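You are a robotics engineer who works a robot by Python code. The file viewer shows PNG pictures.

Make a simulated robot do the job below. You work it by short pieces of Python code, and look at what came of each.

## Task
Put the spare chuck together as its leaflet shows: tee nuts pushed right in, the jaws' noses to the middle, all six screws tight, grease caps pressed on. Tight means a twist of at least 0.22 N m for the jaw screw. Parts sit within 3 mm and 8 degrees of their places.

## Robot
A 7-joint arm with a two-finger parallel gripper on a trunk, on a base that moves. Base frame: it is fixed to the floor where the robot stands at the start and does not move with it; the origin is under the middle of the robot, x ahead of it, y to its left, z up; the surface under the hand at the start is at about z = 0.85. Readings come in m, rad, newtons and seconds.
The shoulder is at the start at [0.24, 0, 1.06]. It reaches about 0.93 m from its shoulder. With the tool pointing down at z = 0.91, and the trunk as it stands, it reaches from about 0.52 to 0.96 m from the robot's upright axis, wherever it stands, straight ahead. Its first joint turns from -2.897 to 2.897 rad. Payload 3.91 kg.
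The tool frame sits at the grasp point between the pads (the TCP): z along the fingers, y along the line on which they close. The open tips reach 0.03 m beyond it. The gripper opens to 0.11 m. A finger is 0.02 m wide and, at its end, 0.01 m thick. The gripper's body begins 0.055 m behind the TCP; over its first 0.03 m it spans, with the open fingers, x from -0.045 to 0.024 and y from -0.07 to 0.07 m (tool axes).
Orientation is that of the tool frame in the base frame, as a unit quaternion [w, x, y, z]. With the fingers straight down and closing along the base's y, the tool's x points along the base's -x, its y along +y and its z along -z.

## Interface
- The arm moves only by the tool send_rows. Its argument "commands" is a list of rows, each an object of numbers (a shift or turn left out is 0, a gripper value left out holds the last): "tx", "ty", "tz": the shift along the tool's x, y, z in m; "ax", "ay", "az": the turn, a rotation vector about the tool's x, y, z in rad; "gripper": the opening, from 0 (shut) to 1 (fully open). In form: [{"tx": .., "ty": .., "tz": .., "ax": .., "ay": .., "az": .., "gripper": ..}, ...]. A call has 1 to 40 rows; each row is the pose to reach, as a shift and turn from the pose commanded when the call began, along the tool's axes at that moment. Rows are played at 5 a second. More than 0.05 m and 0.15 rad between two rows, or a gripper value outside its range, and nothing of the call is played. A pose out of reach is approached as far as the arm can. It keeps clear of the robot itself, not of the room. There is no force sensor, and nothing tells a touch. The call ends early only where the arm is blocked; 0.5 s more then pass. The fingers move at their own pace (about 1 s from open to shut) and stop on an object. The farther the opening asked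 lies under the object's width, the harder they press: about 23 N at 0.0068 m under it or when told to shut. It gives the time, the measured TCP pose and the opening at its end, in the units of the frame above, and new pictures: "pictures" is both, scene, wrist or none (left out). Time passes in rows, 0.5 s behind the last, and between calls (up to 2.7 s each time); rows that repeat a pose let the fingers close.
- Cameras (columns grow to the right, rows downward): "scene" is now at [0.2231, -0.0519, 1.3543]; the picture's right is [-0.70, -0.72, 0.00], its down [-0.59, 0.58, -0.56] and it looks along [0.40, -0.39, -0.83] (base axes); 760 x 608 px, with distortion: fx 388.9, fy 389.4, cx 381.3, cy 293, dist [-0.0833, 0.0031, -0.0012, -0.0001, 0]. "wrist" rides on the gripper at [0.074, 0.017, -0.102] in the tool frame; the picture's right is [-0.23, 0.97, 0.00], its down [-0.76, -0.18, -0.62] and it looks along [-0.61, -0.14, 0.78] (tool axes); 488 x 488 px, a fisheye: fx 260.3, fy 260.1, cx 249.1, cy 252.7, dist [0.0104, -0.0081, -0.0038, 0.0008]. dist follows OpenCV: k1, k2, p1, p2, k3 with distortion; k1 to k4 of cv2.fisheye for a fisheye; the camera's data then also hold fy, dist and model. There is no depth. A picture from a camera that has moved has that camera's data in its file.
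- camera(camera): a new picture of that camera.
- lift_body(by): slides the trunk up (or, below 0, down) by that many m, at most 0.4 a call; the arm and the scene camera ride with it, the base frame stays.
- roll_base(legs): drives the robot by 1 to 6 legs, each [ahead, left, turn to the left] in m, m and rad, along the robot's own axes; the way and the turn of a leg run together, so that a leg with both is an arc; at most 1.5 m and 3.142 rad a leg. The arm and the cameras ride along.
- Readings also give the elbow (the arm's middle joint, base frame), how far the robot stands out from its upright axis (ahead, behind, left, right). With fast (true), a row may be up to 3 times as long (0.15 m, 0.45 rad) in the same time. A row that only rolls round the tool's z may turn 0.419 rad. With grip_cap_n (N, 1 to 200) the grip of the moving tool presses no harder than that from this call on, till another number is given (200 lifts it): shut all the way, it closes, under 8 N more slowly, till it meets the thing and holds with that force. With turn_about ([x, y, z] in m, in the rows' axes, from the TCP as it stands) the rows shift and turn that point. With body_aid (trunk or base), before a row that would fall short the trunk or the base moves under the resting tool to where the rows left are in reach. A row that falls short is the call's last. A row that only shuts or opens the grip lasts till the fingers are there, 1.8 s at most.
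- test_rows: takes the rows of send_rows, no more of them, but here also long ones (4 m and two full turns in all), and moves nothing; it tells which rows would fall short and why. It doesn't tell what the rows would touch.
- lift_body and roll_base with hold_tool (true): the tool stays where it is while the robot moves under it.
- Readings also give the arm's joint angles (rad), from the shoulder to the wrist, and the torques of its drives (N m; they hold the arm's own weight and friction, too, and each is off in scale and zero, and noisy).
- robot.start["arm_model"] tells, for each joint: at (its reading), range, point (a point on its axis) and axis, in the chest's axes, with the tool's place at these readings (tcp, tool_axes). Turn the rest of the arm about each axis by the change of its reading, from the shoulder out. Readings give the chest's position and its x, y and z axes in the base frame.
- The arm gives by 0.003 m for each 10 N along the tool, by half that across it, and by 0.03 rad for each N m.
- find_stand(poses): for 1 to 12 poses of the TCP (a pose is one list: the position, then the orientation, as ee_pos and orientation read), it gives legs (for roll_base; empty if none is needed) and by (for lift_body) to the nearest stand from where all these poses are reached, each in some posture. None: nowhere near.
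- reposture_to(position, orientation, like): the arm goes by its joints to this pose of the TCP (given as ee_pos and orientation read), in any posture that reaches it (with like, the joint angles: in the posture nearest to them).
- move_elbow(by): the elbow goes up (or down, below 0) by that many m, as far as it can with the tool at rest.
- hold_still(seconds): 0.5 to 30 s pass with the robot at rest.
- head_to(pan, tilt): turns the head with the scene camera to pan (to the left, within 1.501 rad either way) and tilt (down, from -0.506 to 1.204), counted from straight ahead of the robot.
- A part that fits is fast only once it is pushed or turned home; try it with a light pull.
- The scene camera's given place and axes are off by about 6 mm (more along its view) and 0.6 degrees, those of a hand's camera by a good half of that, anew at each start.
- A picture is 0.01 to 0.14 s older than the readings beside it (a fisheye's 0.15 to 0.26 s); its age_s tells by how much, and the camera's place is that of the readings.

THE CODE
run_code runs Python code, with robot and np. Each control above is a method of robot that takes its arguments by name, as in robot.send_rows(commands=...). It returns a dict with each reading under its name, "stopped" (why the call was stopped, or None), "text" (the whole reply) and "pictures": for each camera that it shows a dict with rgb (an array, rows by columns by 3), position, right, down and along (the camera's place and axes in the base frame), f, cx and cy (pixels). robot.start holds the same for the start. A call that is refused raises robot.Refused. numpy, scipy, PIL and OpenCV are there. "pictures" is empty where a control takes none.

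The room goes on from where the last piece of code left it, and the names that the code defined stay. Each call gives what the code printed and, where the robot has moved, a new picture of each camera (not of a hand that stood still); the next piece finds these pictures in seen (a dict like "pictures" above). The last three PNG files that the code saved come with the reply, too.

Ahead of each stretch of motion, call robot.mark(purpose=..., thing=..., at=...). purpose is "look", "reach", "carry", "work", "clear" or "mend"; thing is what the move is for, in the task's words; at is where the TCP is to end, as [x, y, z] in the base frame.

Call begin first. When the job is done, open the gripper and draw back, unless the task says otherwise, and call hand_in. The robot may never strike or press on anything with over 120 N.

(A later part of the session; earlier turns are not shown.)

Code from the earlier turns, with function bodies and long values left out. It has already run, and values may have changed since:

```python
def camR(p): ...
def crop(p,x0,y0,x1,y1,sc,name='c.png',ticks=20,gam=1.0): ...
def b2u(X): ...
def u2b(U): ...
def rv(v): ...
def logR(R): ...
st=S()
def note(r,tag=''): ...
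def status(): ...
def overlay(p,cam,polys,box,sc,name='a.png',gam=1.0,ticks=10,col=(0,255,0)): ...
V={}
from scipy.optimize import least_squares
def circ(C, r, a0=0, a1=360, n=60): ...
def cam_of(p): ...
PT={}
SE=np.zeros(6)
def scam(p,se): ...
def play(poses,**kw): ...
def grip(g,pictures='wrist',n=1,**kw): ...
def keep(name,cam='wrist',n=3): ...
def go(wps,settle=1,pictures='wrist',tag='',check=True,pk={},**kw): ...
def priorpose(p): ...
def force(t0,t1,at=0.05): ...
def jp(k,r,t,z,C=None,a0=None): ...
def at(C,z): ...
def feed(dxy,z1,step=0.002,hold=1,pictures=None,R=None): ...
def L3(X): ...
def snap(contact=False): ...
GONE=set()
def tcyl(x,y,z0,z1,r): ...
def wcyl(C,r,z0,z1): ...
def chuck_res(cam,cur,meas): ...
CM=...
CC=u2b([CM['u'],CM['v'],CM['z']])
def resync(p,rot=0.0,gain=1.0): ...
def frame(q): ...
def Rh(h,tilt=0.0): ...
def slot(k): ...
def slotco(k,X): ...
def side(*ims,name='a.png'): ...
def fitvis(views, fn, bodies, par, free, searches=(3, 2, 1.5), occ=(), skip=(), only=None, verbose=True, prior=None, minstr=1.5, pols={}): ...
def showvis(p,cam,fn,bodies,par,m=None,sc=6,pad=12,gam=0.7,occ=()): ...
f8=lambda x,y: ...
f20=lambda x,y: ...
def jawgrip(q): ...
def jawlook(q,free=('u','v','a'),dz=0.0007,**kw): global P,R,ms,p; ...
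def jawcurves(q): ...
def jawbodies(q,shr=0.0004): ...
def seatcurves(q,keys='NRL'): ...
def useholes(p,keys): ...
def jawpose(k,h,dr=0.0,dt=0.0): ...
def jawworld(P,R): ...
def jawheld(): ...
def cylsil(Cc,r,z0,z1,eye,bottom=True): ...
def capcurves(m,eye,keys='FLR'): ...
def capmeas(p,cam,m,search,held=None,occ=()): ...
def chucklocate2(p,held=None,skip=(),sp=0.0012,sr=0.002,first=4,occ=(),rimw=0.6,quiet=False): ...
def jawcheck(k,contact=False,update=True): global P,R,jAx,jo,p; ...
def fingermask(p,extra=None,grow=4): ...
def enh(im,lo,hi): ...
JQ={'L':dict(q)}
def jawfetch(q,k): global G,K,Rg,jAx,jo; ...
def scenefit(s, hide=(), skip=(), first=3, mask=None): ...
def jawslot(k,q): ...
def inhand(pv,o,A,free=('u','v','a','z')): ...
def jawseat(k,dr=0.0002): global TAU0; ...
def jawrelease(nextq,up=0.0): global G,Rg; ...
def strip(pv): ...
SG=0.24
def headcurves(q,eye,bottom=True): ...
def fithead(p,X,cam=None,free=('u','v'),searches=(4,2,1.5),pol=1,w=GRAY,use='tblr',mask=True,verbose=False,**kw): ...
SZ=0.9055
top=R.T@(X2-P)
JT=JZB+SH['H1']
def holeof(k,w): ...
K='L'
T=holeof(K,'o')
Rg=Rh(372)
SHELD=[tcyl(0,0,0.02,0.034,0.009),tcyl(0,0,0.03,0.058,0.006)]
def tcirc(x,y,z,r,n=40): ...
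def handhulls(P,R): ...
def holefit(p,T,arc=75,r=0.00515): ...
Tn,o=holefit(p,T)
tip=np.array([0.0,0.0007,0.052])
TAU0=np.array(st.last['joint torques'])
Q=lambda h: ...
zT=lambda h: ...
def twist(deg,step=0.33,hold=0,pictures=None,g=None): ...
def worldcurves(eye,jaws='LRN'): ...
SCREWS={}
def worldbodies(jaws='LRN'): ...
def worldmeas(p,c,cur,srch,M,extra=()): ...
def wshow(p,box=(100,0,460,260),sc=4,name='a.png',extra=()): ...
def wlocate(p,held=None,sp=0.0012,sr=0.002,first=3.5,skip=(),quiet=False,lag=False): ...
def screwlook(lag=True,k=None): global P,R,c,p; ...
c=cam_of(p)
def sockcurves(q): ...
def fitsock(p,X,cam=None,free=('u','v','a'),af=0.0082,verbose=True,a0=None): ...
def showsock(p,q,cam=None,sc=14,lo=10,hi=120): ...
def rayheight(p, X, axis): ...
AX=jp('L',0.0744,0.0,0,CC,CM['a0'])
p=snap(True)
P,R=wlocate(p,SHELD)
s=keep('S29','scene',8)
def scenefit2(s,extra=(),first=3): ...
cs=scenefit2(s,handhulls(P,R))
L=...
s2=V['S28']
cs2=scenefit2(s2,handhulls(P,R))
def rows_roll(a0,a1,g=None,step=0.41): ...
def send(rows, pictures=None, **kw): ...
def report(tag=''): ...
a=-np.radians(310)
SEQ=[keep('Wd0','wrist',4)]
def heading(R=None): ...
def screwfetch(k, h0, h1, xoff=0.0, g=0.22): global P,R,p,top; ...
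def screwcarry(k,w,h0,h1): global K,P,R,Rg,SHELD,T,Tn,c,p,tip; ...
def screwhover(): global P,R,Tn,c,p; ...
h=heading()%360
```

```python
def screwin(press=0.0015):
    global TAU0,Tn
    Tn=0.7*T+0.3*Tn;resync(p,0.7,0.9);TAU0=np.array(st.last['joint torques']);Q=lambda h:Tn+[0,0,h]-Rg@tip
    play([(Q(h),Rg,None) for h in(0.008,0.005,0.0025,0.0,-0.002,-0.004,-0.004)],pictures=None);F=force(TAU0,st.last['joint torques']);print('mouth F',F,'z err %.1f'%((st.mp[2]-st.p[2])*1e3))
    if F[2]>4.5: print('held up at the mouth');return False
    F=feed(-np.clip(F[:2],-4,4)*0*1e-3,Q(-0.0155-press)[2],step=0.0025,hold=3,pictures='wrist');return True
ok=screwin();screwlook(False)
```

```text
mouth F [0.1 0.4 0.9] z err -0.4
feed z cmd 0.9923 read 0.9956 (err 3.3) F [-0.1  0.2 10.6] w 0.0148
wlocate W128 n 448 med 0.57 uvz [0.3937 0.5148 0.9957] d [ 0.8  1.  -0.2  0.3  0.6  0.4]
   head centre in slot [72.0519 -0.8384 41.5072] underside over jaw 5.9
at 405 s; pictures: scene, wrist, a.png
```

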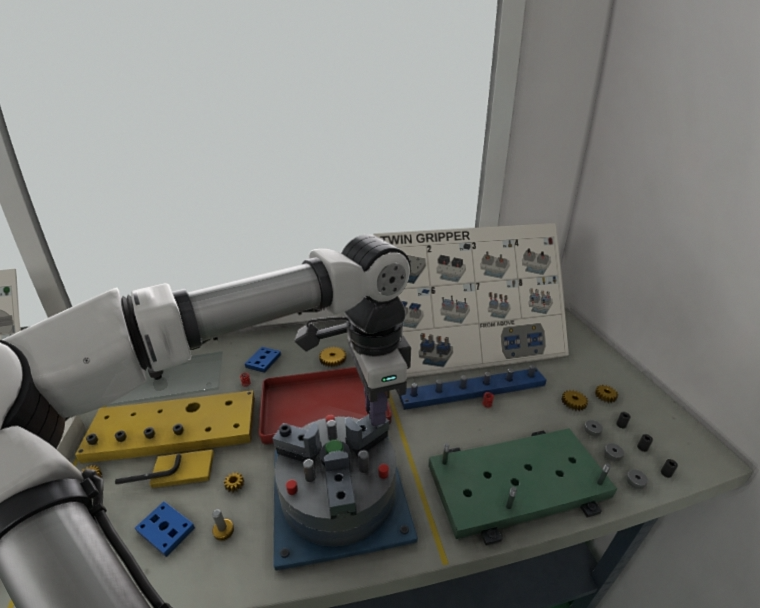

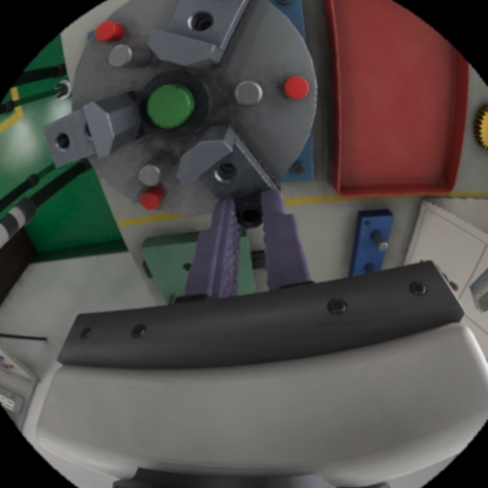

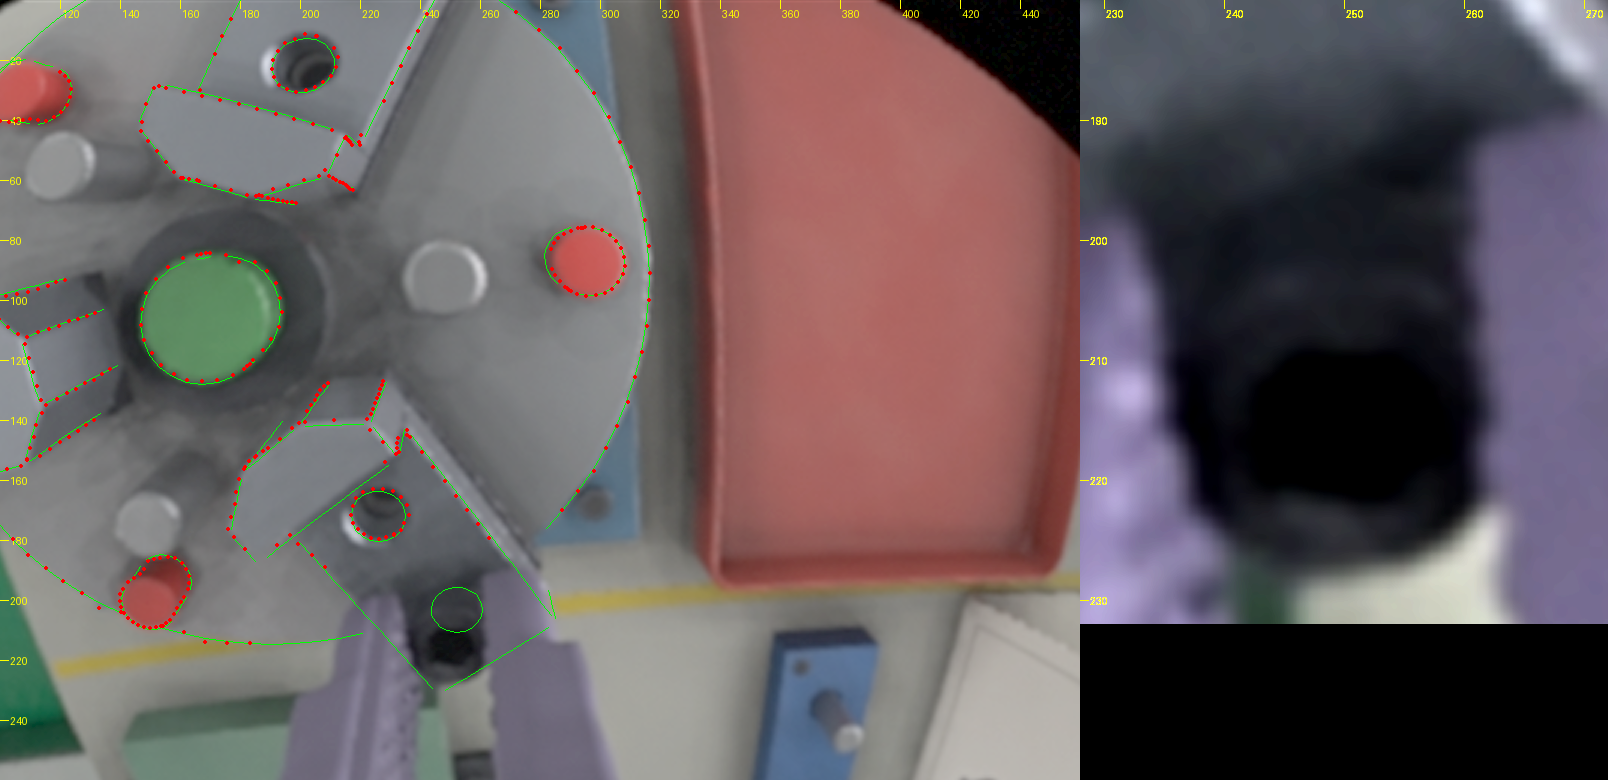

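```python
def jawnow(k):
    q,ms=fitvis([(p,cam_of(p),fingermask(p,SHELD,grow=2))],jawcurves,jawbodies,JQ[k],['u','v','a'],searches=(2.5,1.5),skip=('rearb','bot'),verbose=False,occ=[wcyl(X,0.0085,JT,X[2]+0.0005) for X in SCREWS.values()]);print('   jaw',k,slotco(k,frame(q)[0])*1e3,'angle %.2f'%((np.degrees(q['a'])-slot(k)[2]+180)%360-180));return q
jawnow('R')
robot.mark(purpose="mend",thing="screw",at=L3(st.p))
er,et,_=slot(K);d=0.0016*er+0.0007*et;p0=st.p.copy()
play([(p0+[0,0,0.0045],st.R,None),(p0+d+[0,0,0.0048],st.R,None),(p0+d+[0,0,0.0048],st.R,None),(p0+d+[0,0,0.0025],st.R,None)]+[(p0+d+[0,0,0.0003],st.R,None)]*4,pictures='wrist');report()
screwlook(False);jawnow('R')
```

```text
jaw R [60.8239  0.2646 13.9   ] angle 0.22
 t 406.2 j7 -2.861 tau7 0.09 z 0.9938 (err 1.2) rot err [-4.5 -0.  -4.1] F [1.6 1.3 5. ] w 0.0148
wlocate W129 n 436 med 0.58 uvz [0.396  0.5161 0.994 ] d [ 0.4  0.6 -0.  -0.3  0.8  1.1]
   head centre in slot [74.5884 -0.9217 39.8147] underside over jaw 4.2
   jaw R [60.8417  0.0789 13.9   ] angle 0.14
at 406 s; pictures: scene, wrist, a.png
```

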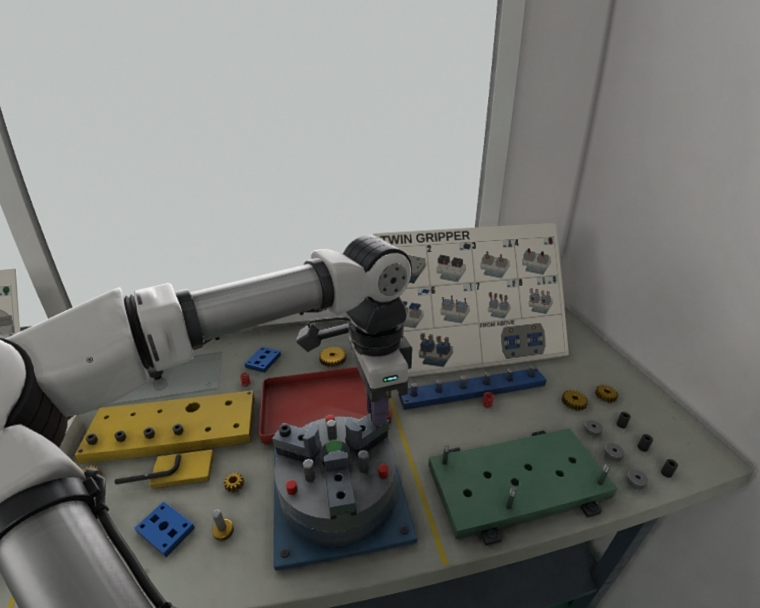

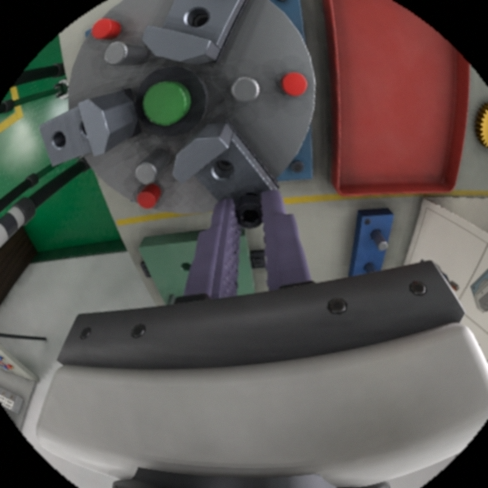

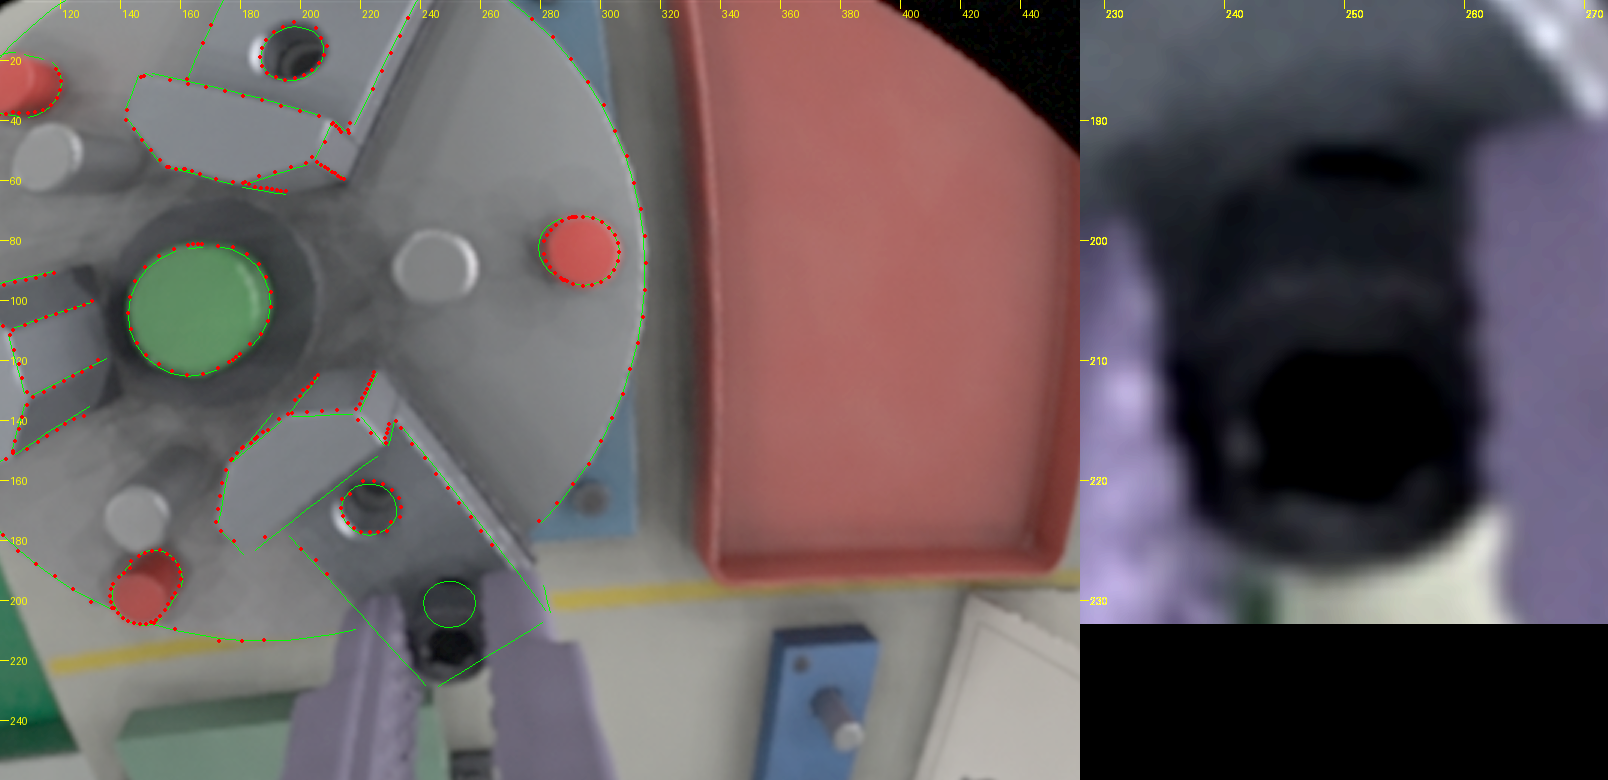

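```python
robot.mark(purpose="work",thing="screw",at=L3(st.p))
def stroke(j1=2.88,shift=None,regrip=True,dz=0.0009,hold=0,pictures=None,g=0.22,j0=-2.86):
    rows=[];t=np.zeros(3) if shift is None else st.R.T@shift;q7=st.q[6];a=0.0
    if regrip:
        t=t+st.R.T@[0,0,-dz];a=(j0-q7)*1.0;rows+=[dict(gripper=g),dict(gripper=g,tx=t[0],ty=t[1],tz=t[2])]
        rows+=[dict(x,tx=t[0],ty=t[1],tz=t[2]) for x in rows_roll(0,a)]+[dict(az=a,tx=t[0],ty=t[1],tz=t[2]),dict(az=a,tx=t[0],ty=t[1],tz=t[2],gripper=0.0)];q7=j0
    elif shift is not None: rows+=[dict(tx=t[0],ty=t[1],tz=t[2])]
    rows+=[dict(x,tx=t[0],ty=t[1],tz=t[2]) for x in rows_roll(a,a+j1-q7)];rows+=[rows[-1]]*hold
    send([{k:float(v) for k,v in x.items()} for x in rows],pictures=pictures);report('stroke')
stroke(shift=-0.0005*er+0.0007*et,regrip=False,hold=3,pictures='wrist');screwlook(False)
```

```text
stroke t 410.1 j7 2.815 tau7 0.11 z 0.9936 (err 1.0) rot err [ 1.4 -1.5  0.4] F [1.7 3.3 3. ] w 0.0148
wlocate W130 n 376 med 0.53 uvz [0.3957 0.5166 0.9928] d [ 0.   1.1 -0.5 -0.2  0.6 -0.1]
   head centre in slot [74.4921 -0.385  38.5567] underside over jaw 3.0
at 410 s; pictures: scene, wrist, a.png
```

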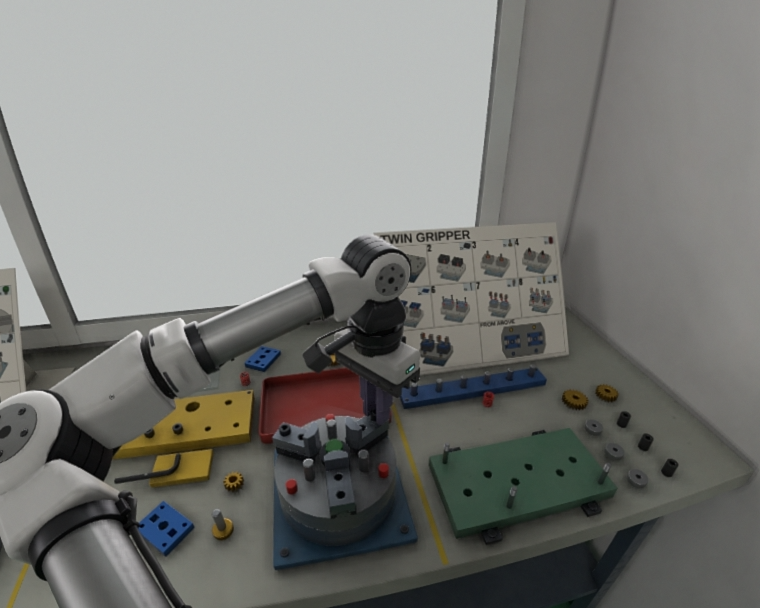

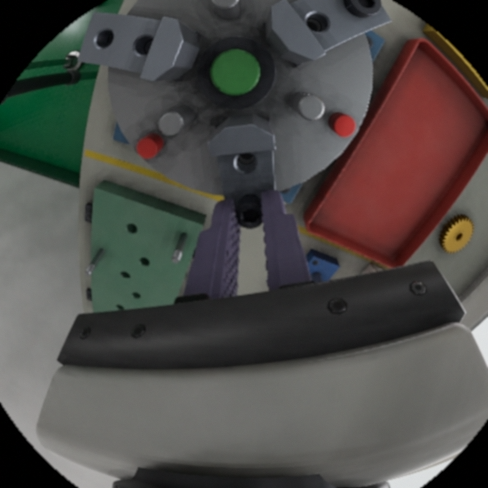

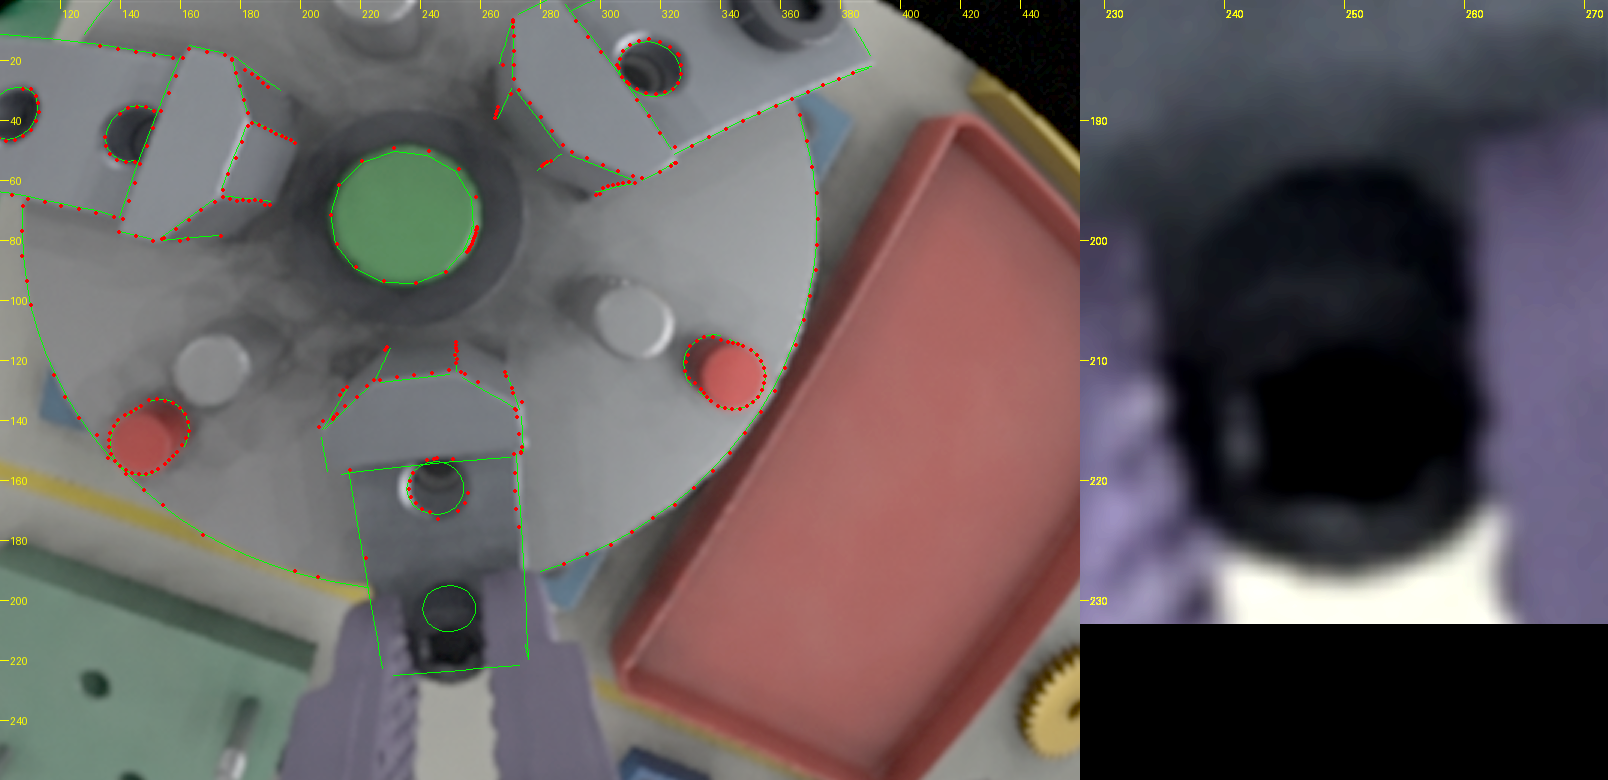

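```python
stroke(dz=0.0,shift=u2b([0.0002,0.0004,0]));stroke();stroke(hold=3,pictures='wrist');screwlook(False)
AXS={'Lo':AX,'Ro':jp('R',0.0743,-0.0002,0,CC,CM['a0'])}
def headheight(key):
    X,qs,sh=fithead(p,P+R@top,use='t',searches=(2.5,1.5));z,lat=rayheight(p,X,AXS[key]);print('   TCP z %.4f'%P[2],'top over jaw %.2f'%((z-JT)*1e3),'lateral %.2f'%(lat*1e3))
headheight('Ro');jawnow('R')
```

```text
stroke t 418.7 j7 2.876 tau7 0.06 z 0.9914 (err -1.2) rot err [ 0.   0.  -3.7] F [ 0.2  0.4 -5.6] w 0.0154
stroke t 427.1 j7 2.880 tau7 0.07 z 0.9910 (err -0.7) rot err [ 4.3  1.1 -4.8] F [ 0.4 -0.2 -2.7] w 0.0151
stroke t 435.9 j7 2.887 tau7 0.05 z 0.9895 (err -1.3) rot err [ 2.8 -0.2 -4.8] F [-0.2 -0.2 -2.8] w 0.0152
wlocate W131 n 401 med 0.50 uvz [0.3947 0.5167 0.9902] d [ 0.3  1.1  0.1 -0.1 -0.4 -0. ]
   head centre in slot [73.7722  0.1538 36.0024] underside over jaw 0.4
   TCP z 0.9902 top over jaw 9.34 lateral 0.19
   jaw R [61.2046  0.3538 13.9   ] angle 0.30
at 436 s; pictures: scene, wrist, a.png
```

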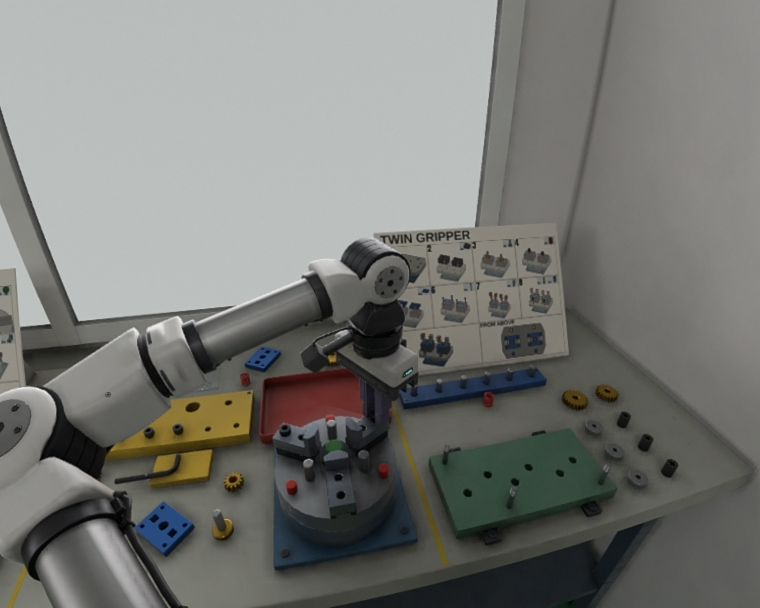

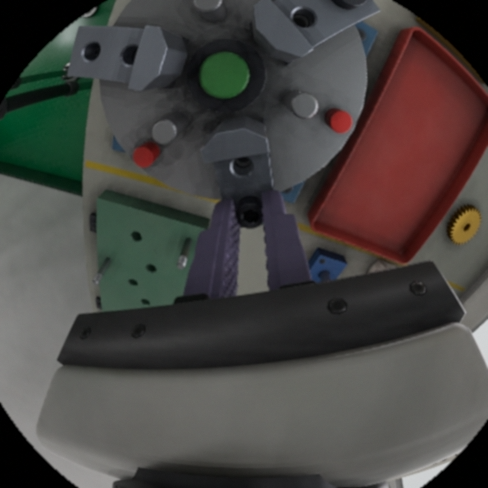

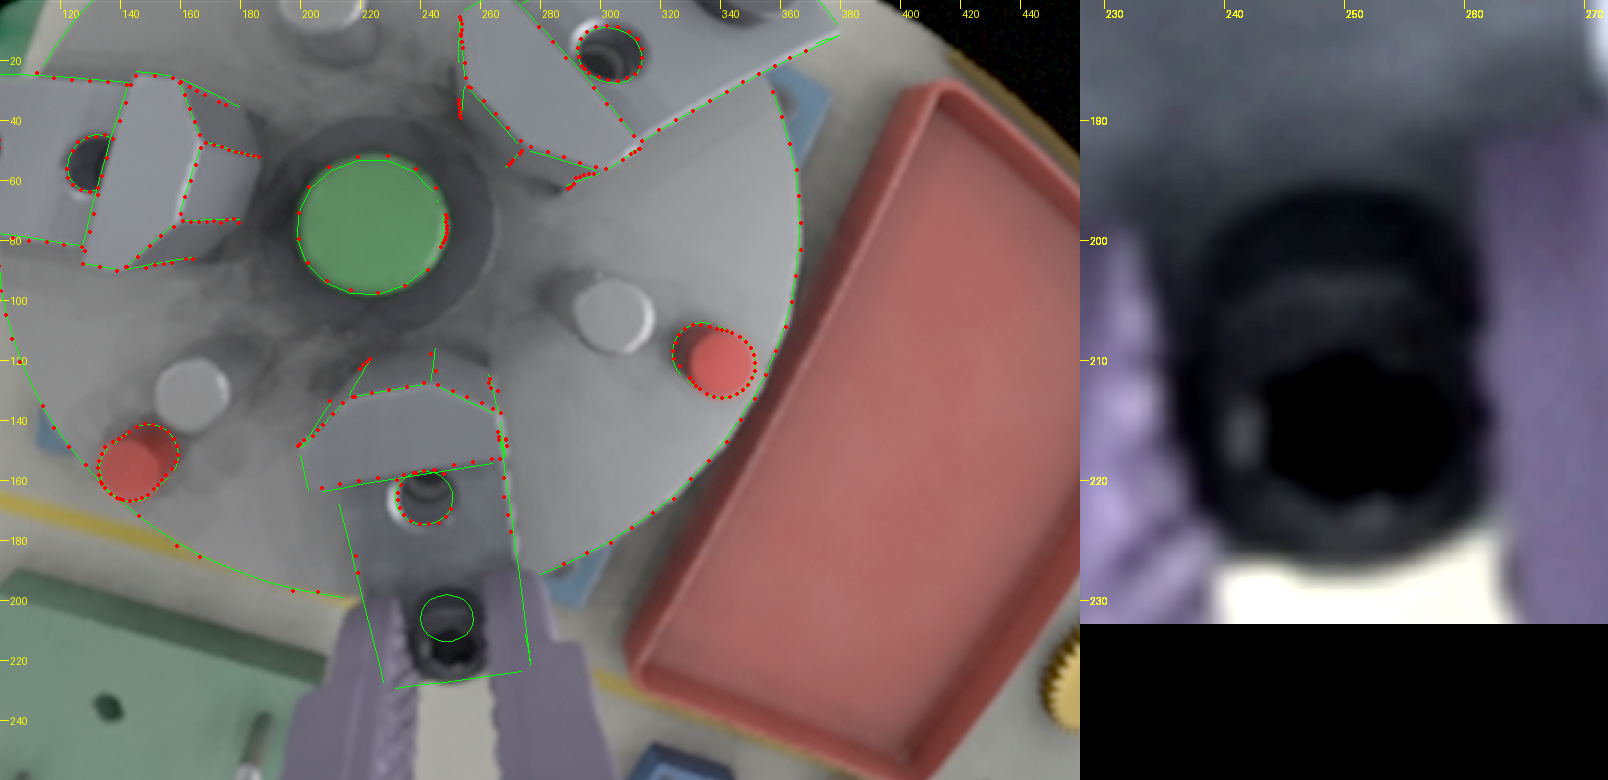

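```python
AXS['Ro']=jp('R',0.0739,0.0001,0,CC,CM['a0']);SCREWS['Ro']=at(AXS['Ro'],JT+0.010);JQ['R']=jawslot('R',dict(JQ['R'],r=0.0612,t=0.0001,h=0.0139,da=0.0))
h=heading()%360;print(h)
screwfetch('s4',h,205);screwcarry('N','o',205,360);jawnow('N')
```

```text
33.111521028991696
head in tool [-0.6051 -2.8088 41.3593] shift [-1.5194  1.1597  0.    ]
w 0.0151 top in tool [ 0.2191  0.0229 22.1234]
t 452.6 stopped None | uvz [0.3314 0.4058 1.0194] err mm [ 0.  -0.6  0.5] rot mrad [ 1.6 -3.7 -0.3] w 0.0151 
 q [-1.216  1.99   1.175  2.327  1.005  1.552 -2.759] base [-0.3044, -0.1305, -0.729] chest z 1.0546 elbow [0.0072 0.2433 1.2125]
wlocate W134 n 464 med 0.46 uvz [0.3309 0.4056 1.0191] d [ 0.   0.5  0.1  0.6 -0.9  0.2]
hole shift [0.2528 0.1812 0.    ] 25 rms 0.24 miss [-0.5386  0.0074 10.2151]
   jaw N [61.0879 -0.6664 13.9   ] angle -0.13
at 453 s; pictures: scene, wrist, a.png
```

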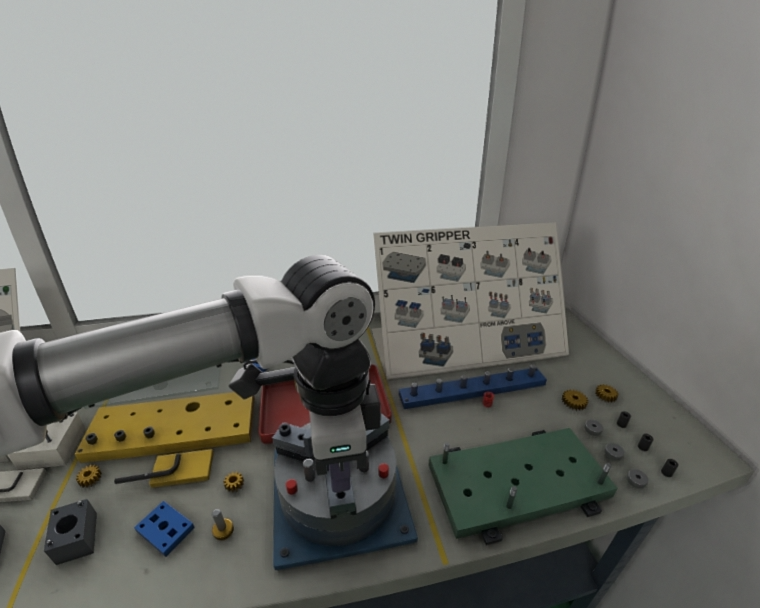

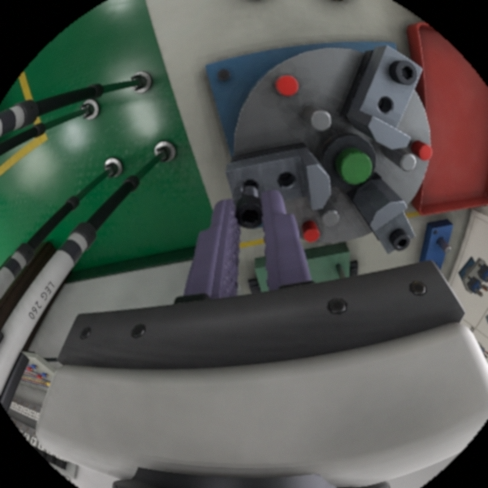

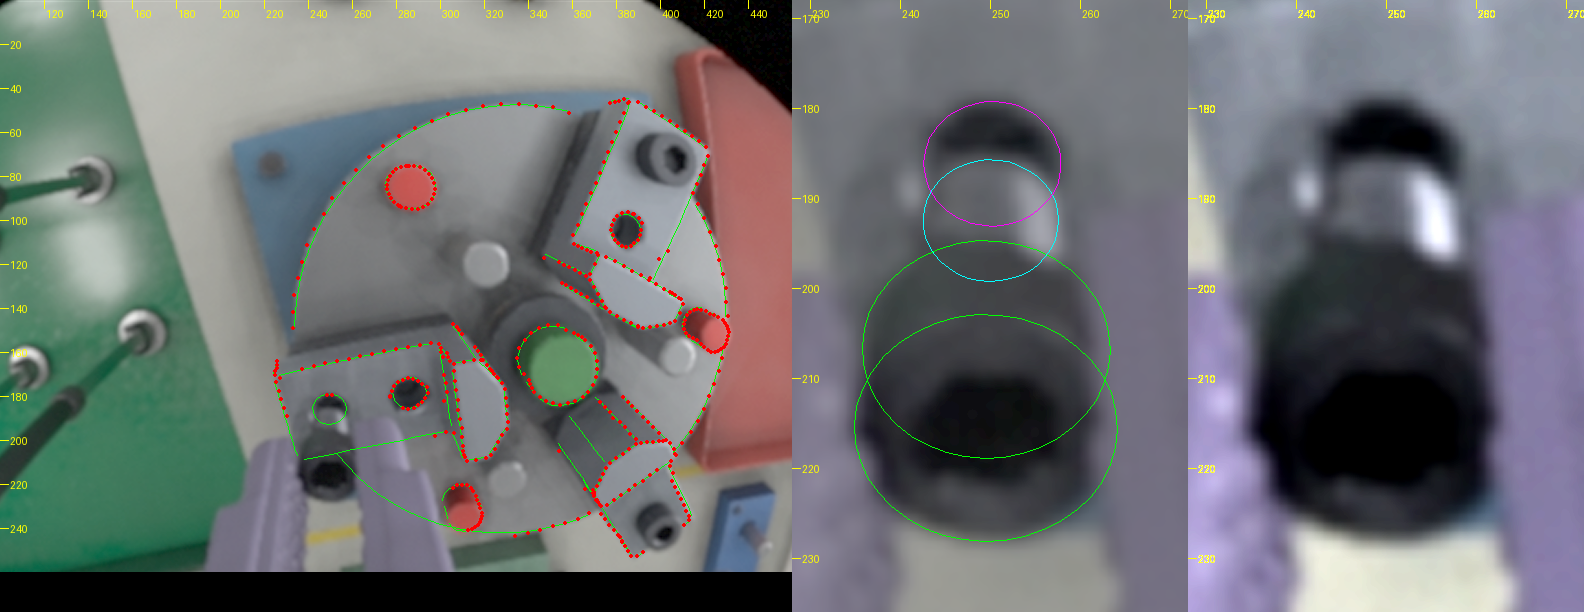

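```python
def screwin(axis,press=0.0014):
    global TAU0,Tn,p,P,R
    Tn=at(0.6*axis+0.4*Tn,JT);resync(p,0.7,0.9);TAU0=np.array(st.last['joint torques']);Q=lambda h:Tn+[0,0,h]-Rg@tip
    play([(Q(h),Rg,None) for h in(0.008,0.005,0.0025,0.0,-0.002,-0.004,-0.005,-0.005,-0.005)],pictures='wrist');F=force(TAU0,st.last['joint torques']);print('mouth F',F,'z err %.1f'%((st.mp[2]-st.p[2])*1e3))
    if F[2]>4.5: print('held up at the mouth');return False
    p=snap(True);P,R=wlocate(p,SHELD);miss=b2u(P+R@tip-at(axis,JT));print('  miss',miss*1e3)
    F=feed(-miss*0.8,st.p[2]-miss[2]-0.0153-press,step=0.0025,hold=3,pictures='wrist');return True
AXS['No']=jp('N',0.0741,-0.0002,0,CC,CM['a0'])
ok=screwin(AXS['No']);screwlook(False)
```

```text
mouth F [-0.1  0.2 -0.1] z err -1.1
wlocate W135 n 449 med 0.52 uvz [0.3301 0.4054 1.0032] d [-0.2  0.7 -0.4  0.8 -1.   0.2]
  miss [-1.0116  0.2453 -5.7   ]
feed z cmd 0.9929 read 0.9944 (err 1.5) F [-1.  -1.2  4. ] w 0.0151
wlocate W136 n 395 med 0.50 uvz [0.3317 0.4047 0.9938] d [-0.3  0.  -0.4  0.8 -1.9 -1.1]
   head centre in slot [74.86    0.2675 39.9684] underside over jaw 4.4
at 456 s; pictures: scene, wrist, a.png
```

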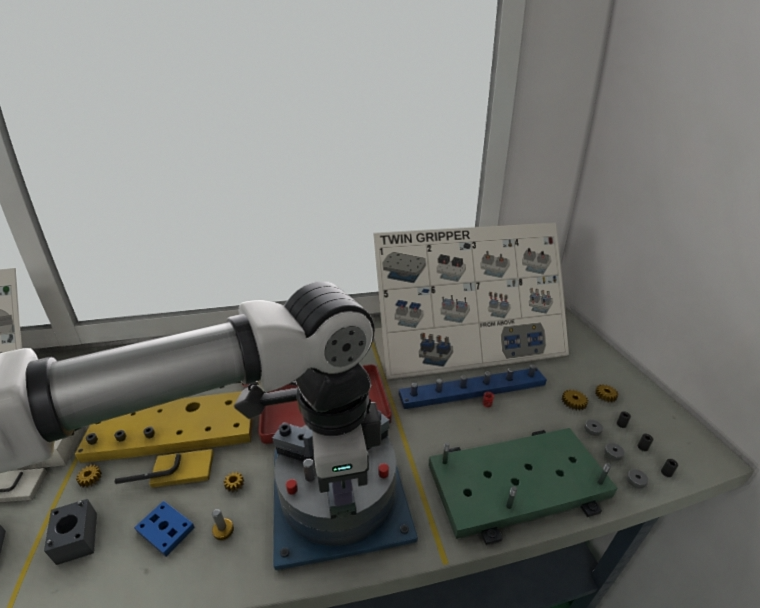

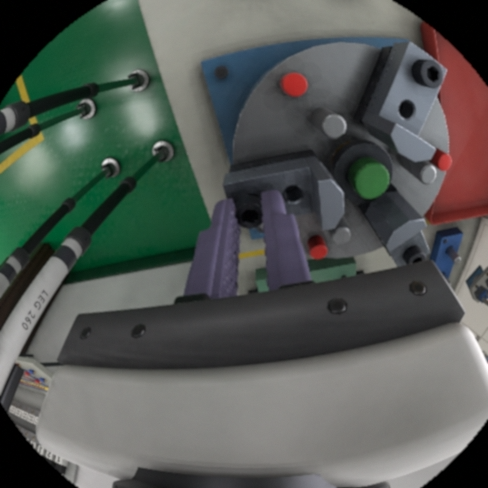

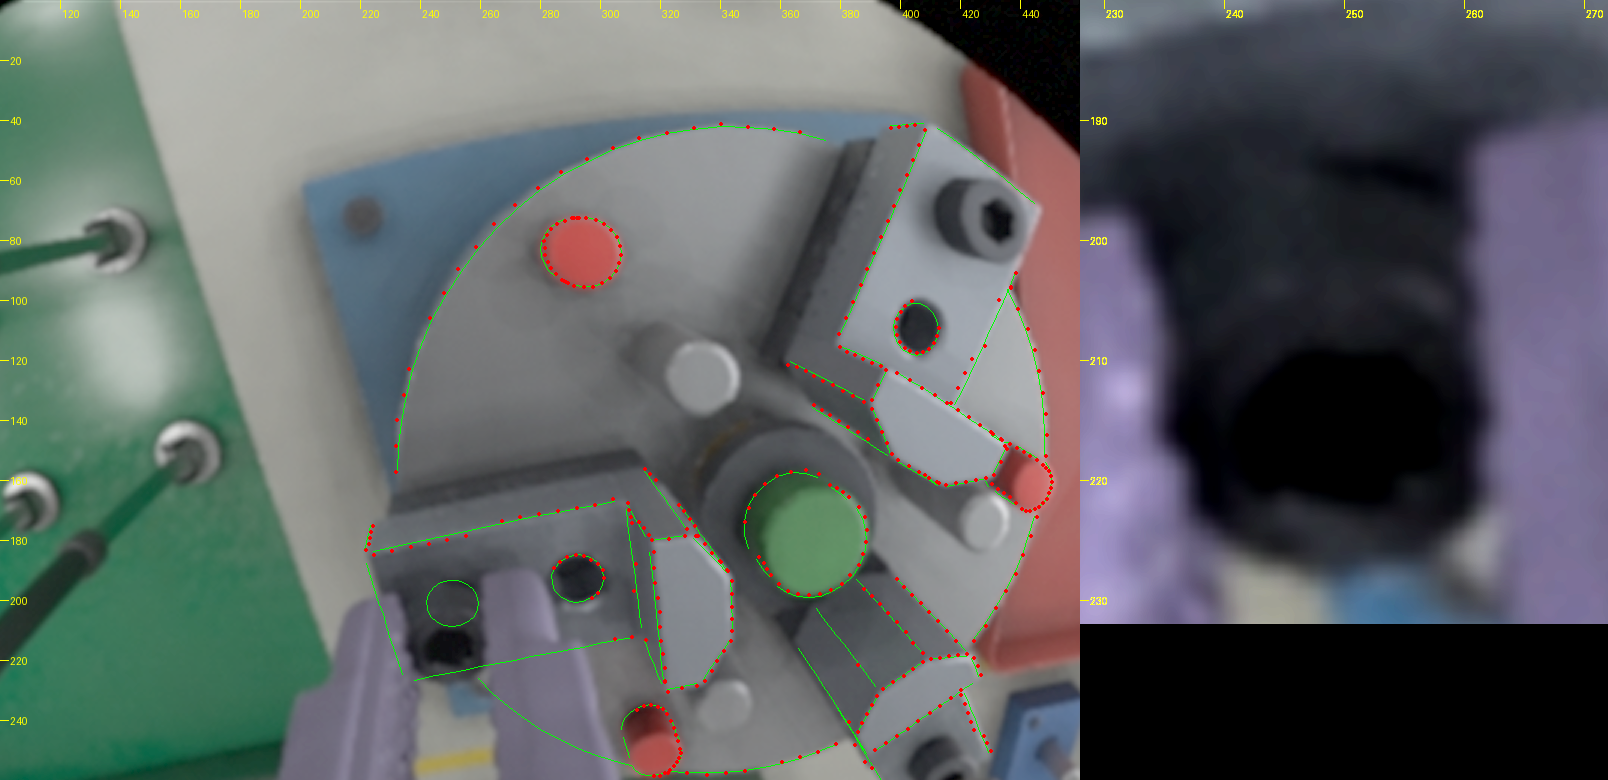

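```python
robot.mark(purpose="work",thing="screw",at=L3(st.p));er,et,_=slot(K);z0=P[2]
stroke(shift=-0.0003*er-0.0003*et+[0,0,-0.0003],regrip=False,hold=3,pictures='wrist');screwlook(False);print('sank %.2f'%((z0-P[2])*1e3))
if z0-P[2]>0.0006:
    stroke(dz=0.0);stroke();stroke(hold=3,pictures='wrist');screwlook(False);headheight('No');jawnow('N')
```

```text
stroke t 459.9 j7 2.742 tau7 0.09 z 0.9929 (err 0.3) rot err [ 5.7 -0.3  0.1] F [-0.2 -1.5  1.8] w 0.0151
wlocate W137 n 244 med 0.40 uvz [0.3317 0.405  0.9924] d [ 0.5  0.6 -0.9  0.2 -0.5 -2. ]
   head centre in slot [74.7443  0.241  38.5534] underside over jaw 3.0
sank 1.42
stroke t 468.2 j7 2.864 tau7 0.03 z 0.9902 (err -2.4) rot err [-0.3 -2.8 -3.2] F [-0.3 -0.5 -1.7] w 0.0151
stroke t 477.1 j7 2.878 tau7 0.14 z 0.9901 (err -1.6) rot err [ 1.2 -1.6 -0.4] F [-0.7 -1.5 -5.9] w 0.0152
stroke t 486.2 j7 2.897 tau7 0.12 z 0.9904 (err -0.4) rot err [3.2 2.4 3.2] F [-1.5 -2.  -2.5] w 0.0148
wlocate W138 n 282 med 0.39 uvz [0.3315 0.4048 0.9905] d [ 0.1  0.5  0.6 -1.  -1.5 -2. ]
   head centre in slot [74.9518 -0.058  36.6548] underside over jaw 1.1
   TCP z 0.9905 top over jaw 10.09 lateral -0.96
   jaw N [61.0704 -0.0473 13.9   ] angle 1.32
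at 486 s; pictures: scene, wrist, a.png
```

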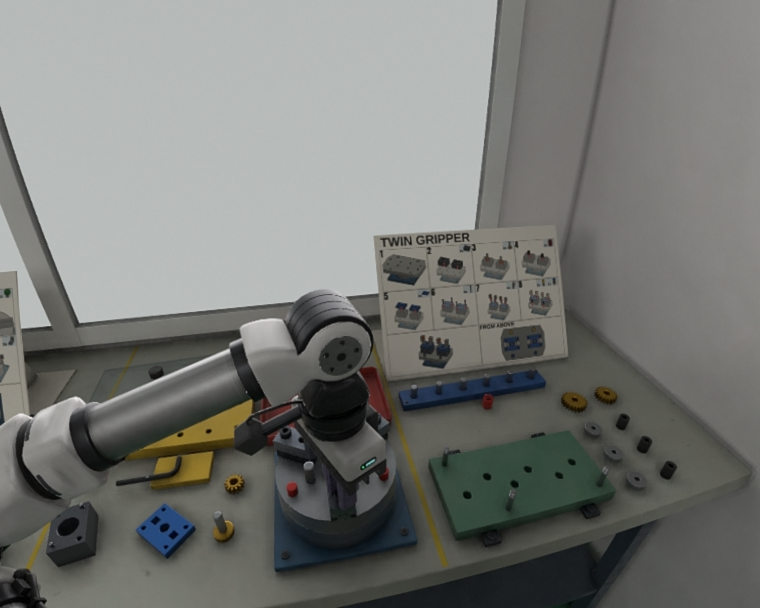

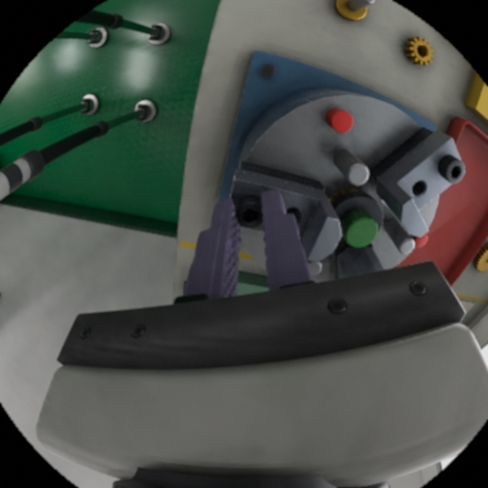

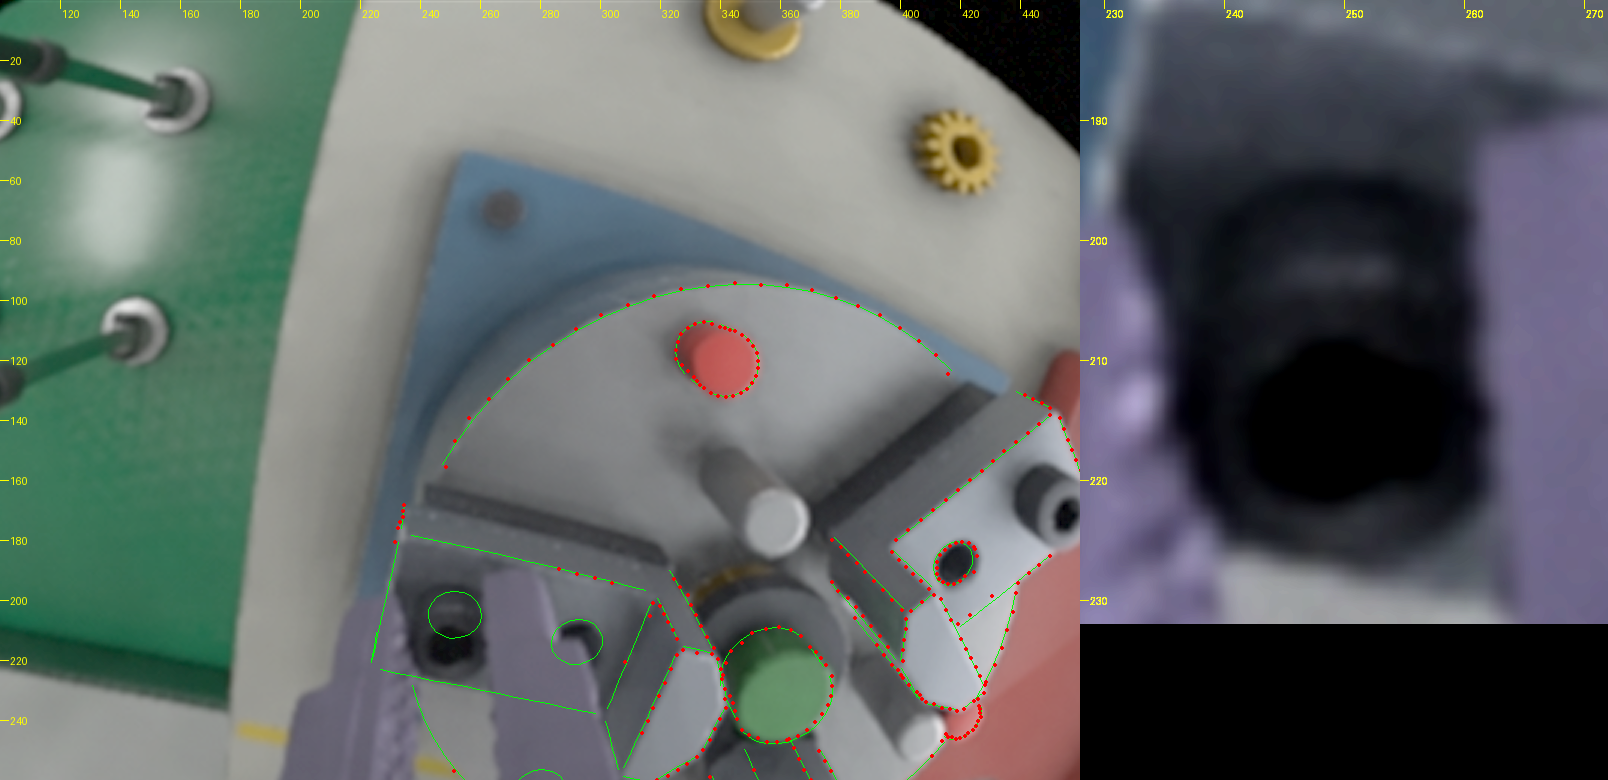

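```python
AXS['No']=jp('N',0.0746,0.0,0,CC,CM['a0']);SCREWS['No']=at(AXS['No'],JT+0.010);JQ['N']=jawslot('N',dict(JQ['N'],r=0.0612,t=-0.0003,h=0.0139,da=np.radians(0.5)))
for k,r_,t_ in(('N',0.0495,0.0),('R',0.0491,0.0001),('L',0.0496,0.0)): AXS[k+'i']=jp(k,r_,t_,0,CC,CM['a0'])
h=heading()%360;print(h)
screwfetch('s3',h,100,xoff=-0.004);screwcarry('N','i',100,100);jawnow('N')
```

```text
27.054225249478627
head in tool [-6.8631  0.0834 41.0208] shift [-0.6934  1.6977  0.    ]
w 0.0148 top in tool [-3.2406  0.1717 20.9625]
t 497.8 stopped None | uvz [0.3326 0.4263 1.0194] err mm [-1.5  0.4  1.7] rot mrad [2.5 1.4 2.4] w 0.0148 
 q [-1.148  1.909  1.201  2.272  1.075  1.616  1.766] base [-0.3044, -0.1305, -0.729] chest z 1.0587 elbow [0.0079 0.268  1.1909]
wlocate W141 n 147 med 0.37 uvz [0.332  0.4266 1.0196] d [-0.9  0.1  1.1 -0.5  0.3 -0.7]
hole shift [ 0.2631 -0.4971  0.    ] 25 rms 0.24 miss [-0.1294 -0.5931 11.8219]
   jaw N [61.0714  0.2251 13.9   ] angle -0.28
at 498 s; pictures: scene, wrist, a.png
```

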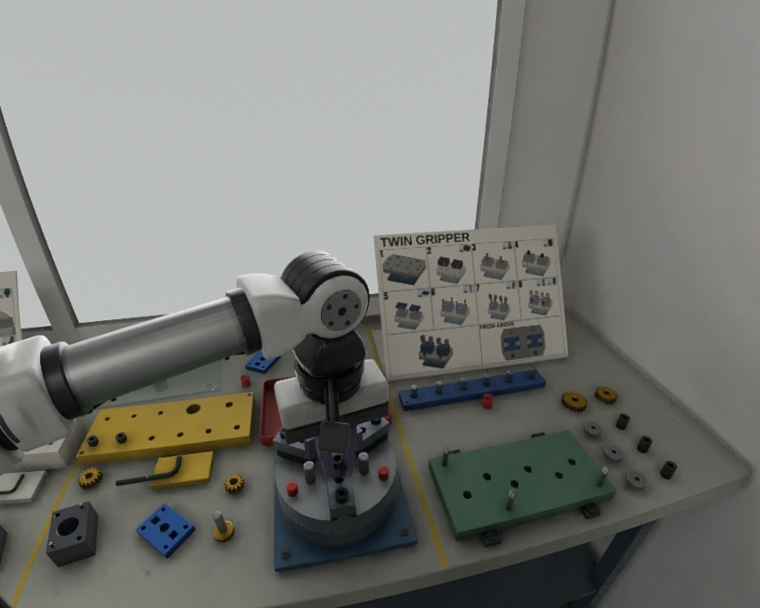

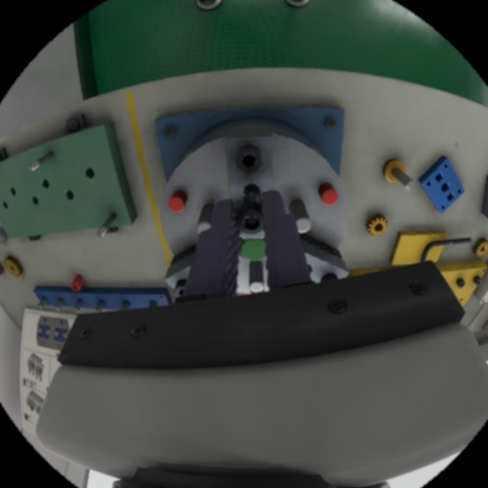

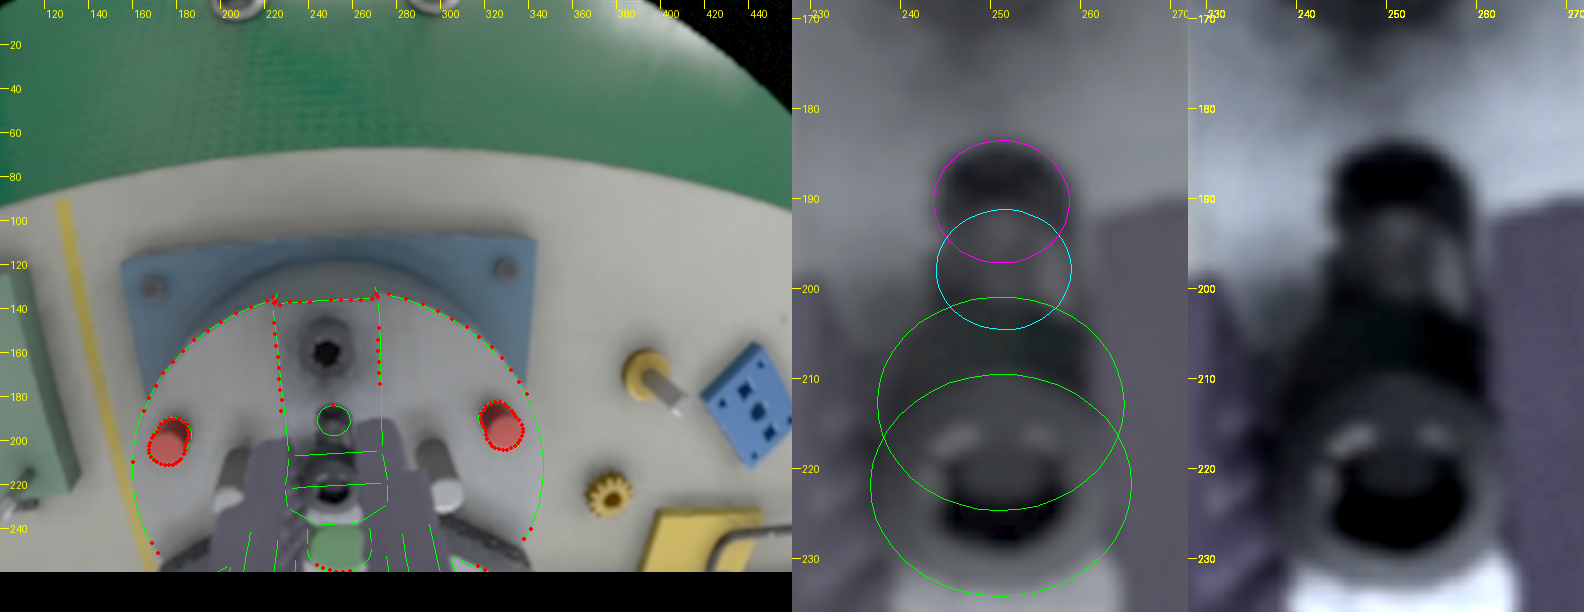

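```python
top=np.array([-0.0035,0.00017,0.0215]);tip=np.array([top[0],top[1]+0.0003,top[2]+0.0295])
ok=screwin(AXS['Ni']);screwlook(False)
```

```text
mouth F [-0.2  0.2  1.1] z err -1.6
wlocate W142 n 132 med 0.34 uvz [0.3328 0.4272 1.0026] d [-0.6  0.1  0.2 -0.5  0.1 -1.1]
  miss [ 0.5377  0.4392 -5.6409]
feed z cmd 0.9922 read 0.9925 (err 0.3) F [-0.3 -0.9  4.4] w 0.0148
wlocate W143 n 129 med 0.33 uvz [0.332  0.4271 0.9927] d [ 0.   0.3 -0.1 -0.3  0.1 -0.6]
   head centre in slot [49.1892 -0.0303 39.503 ] underside over jaw 3.9
at 501 s; pictures: scene, wrist, a.png
```

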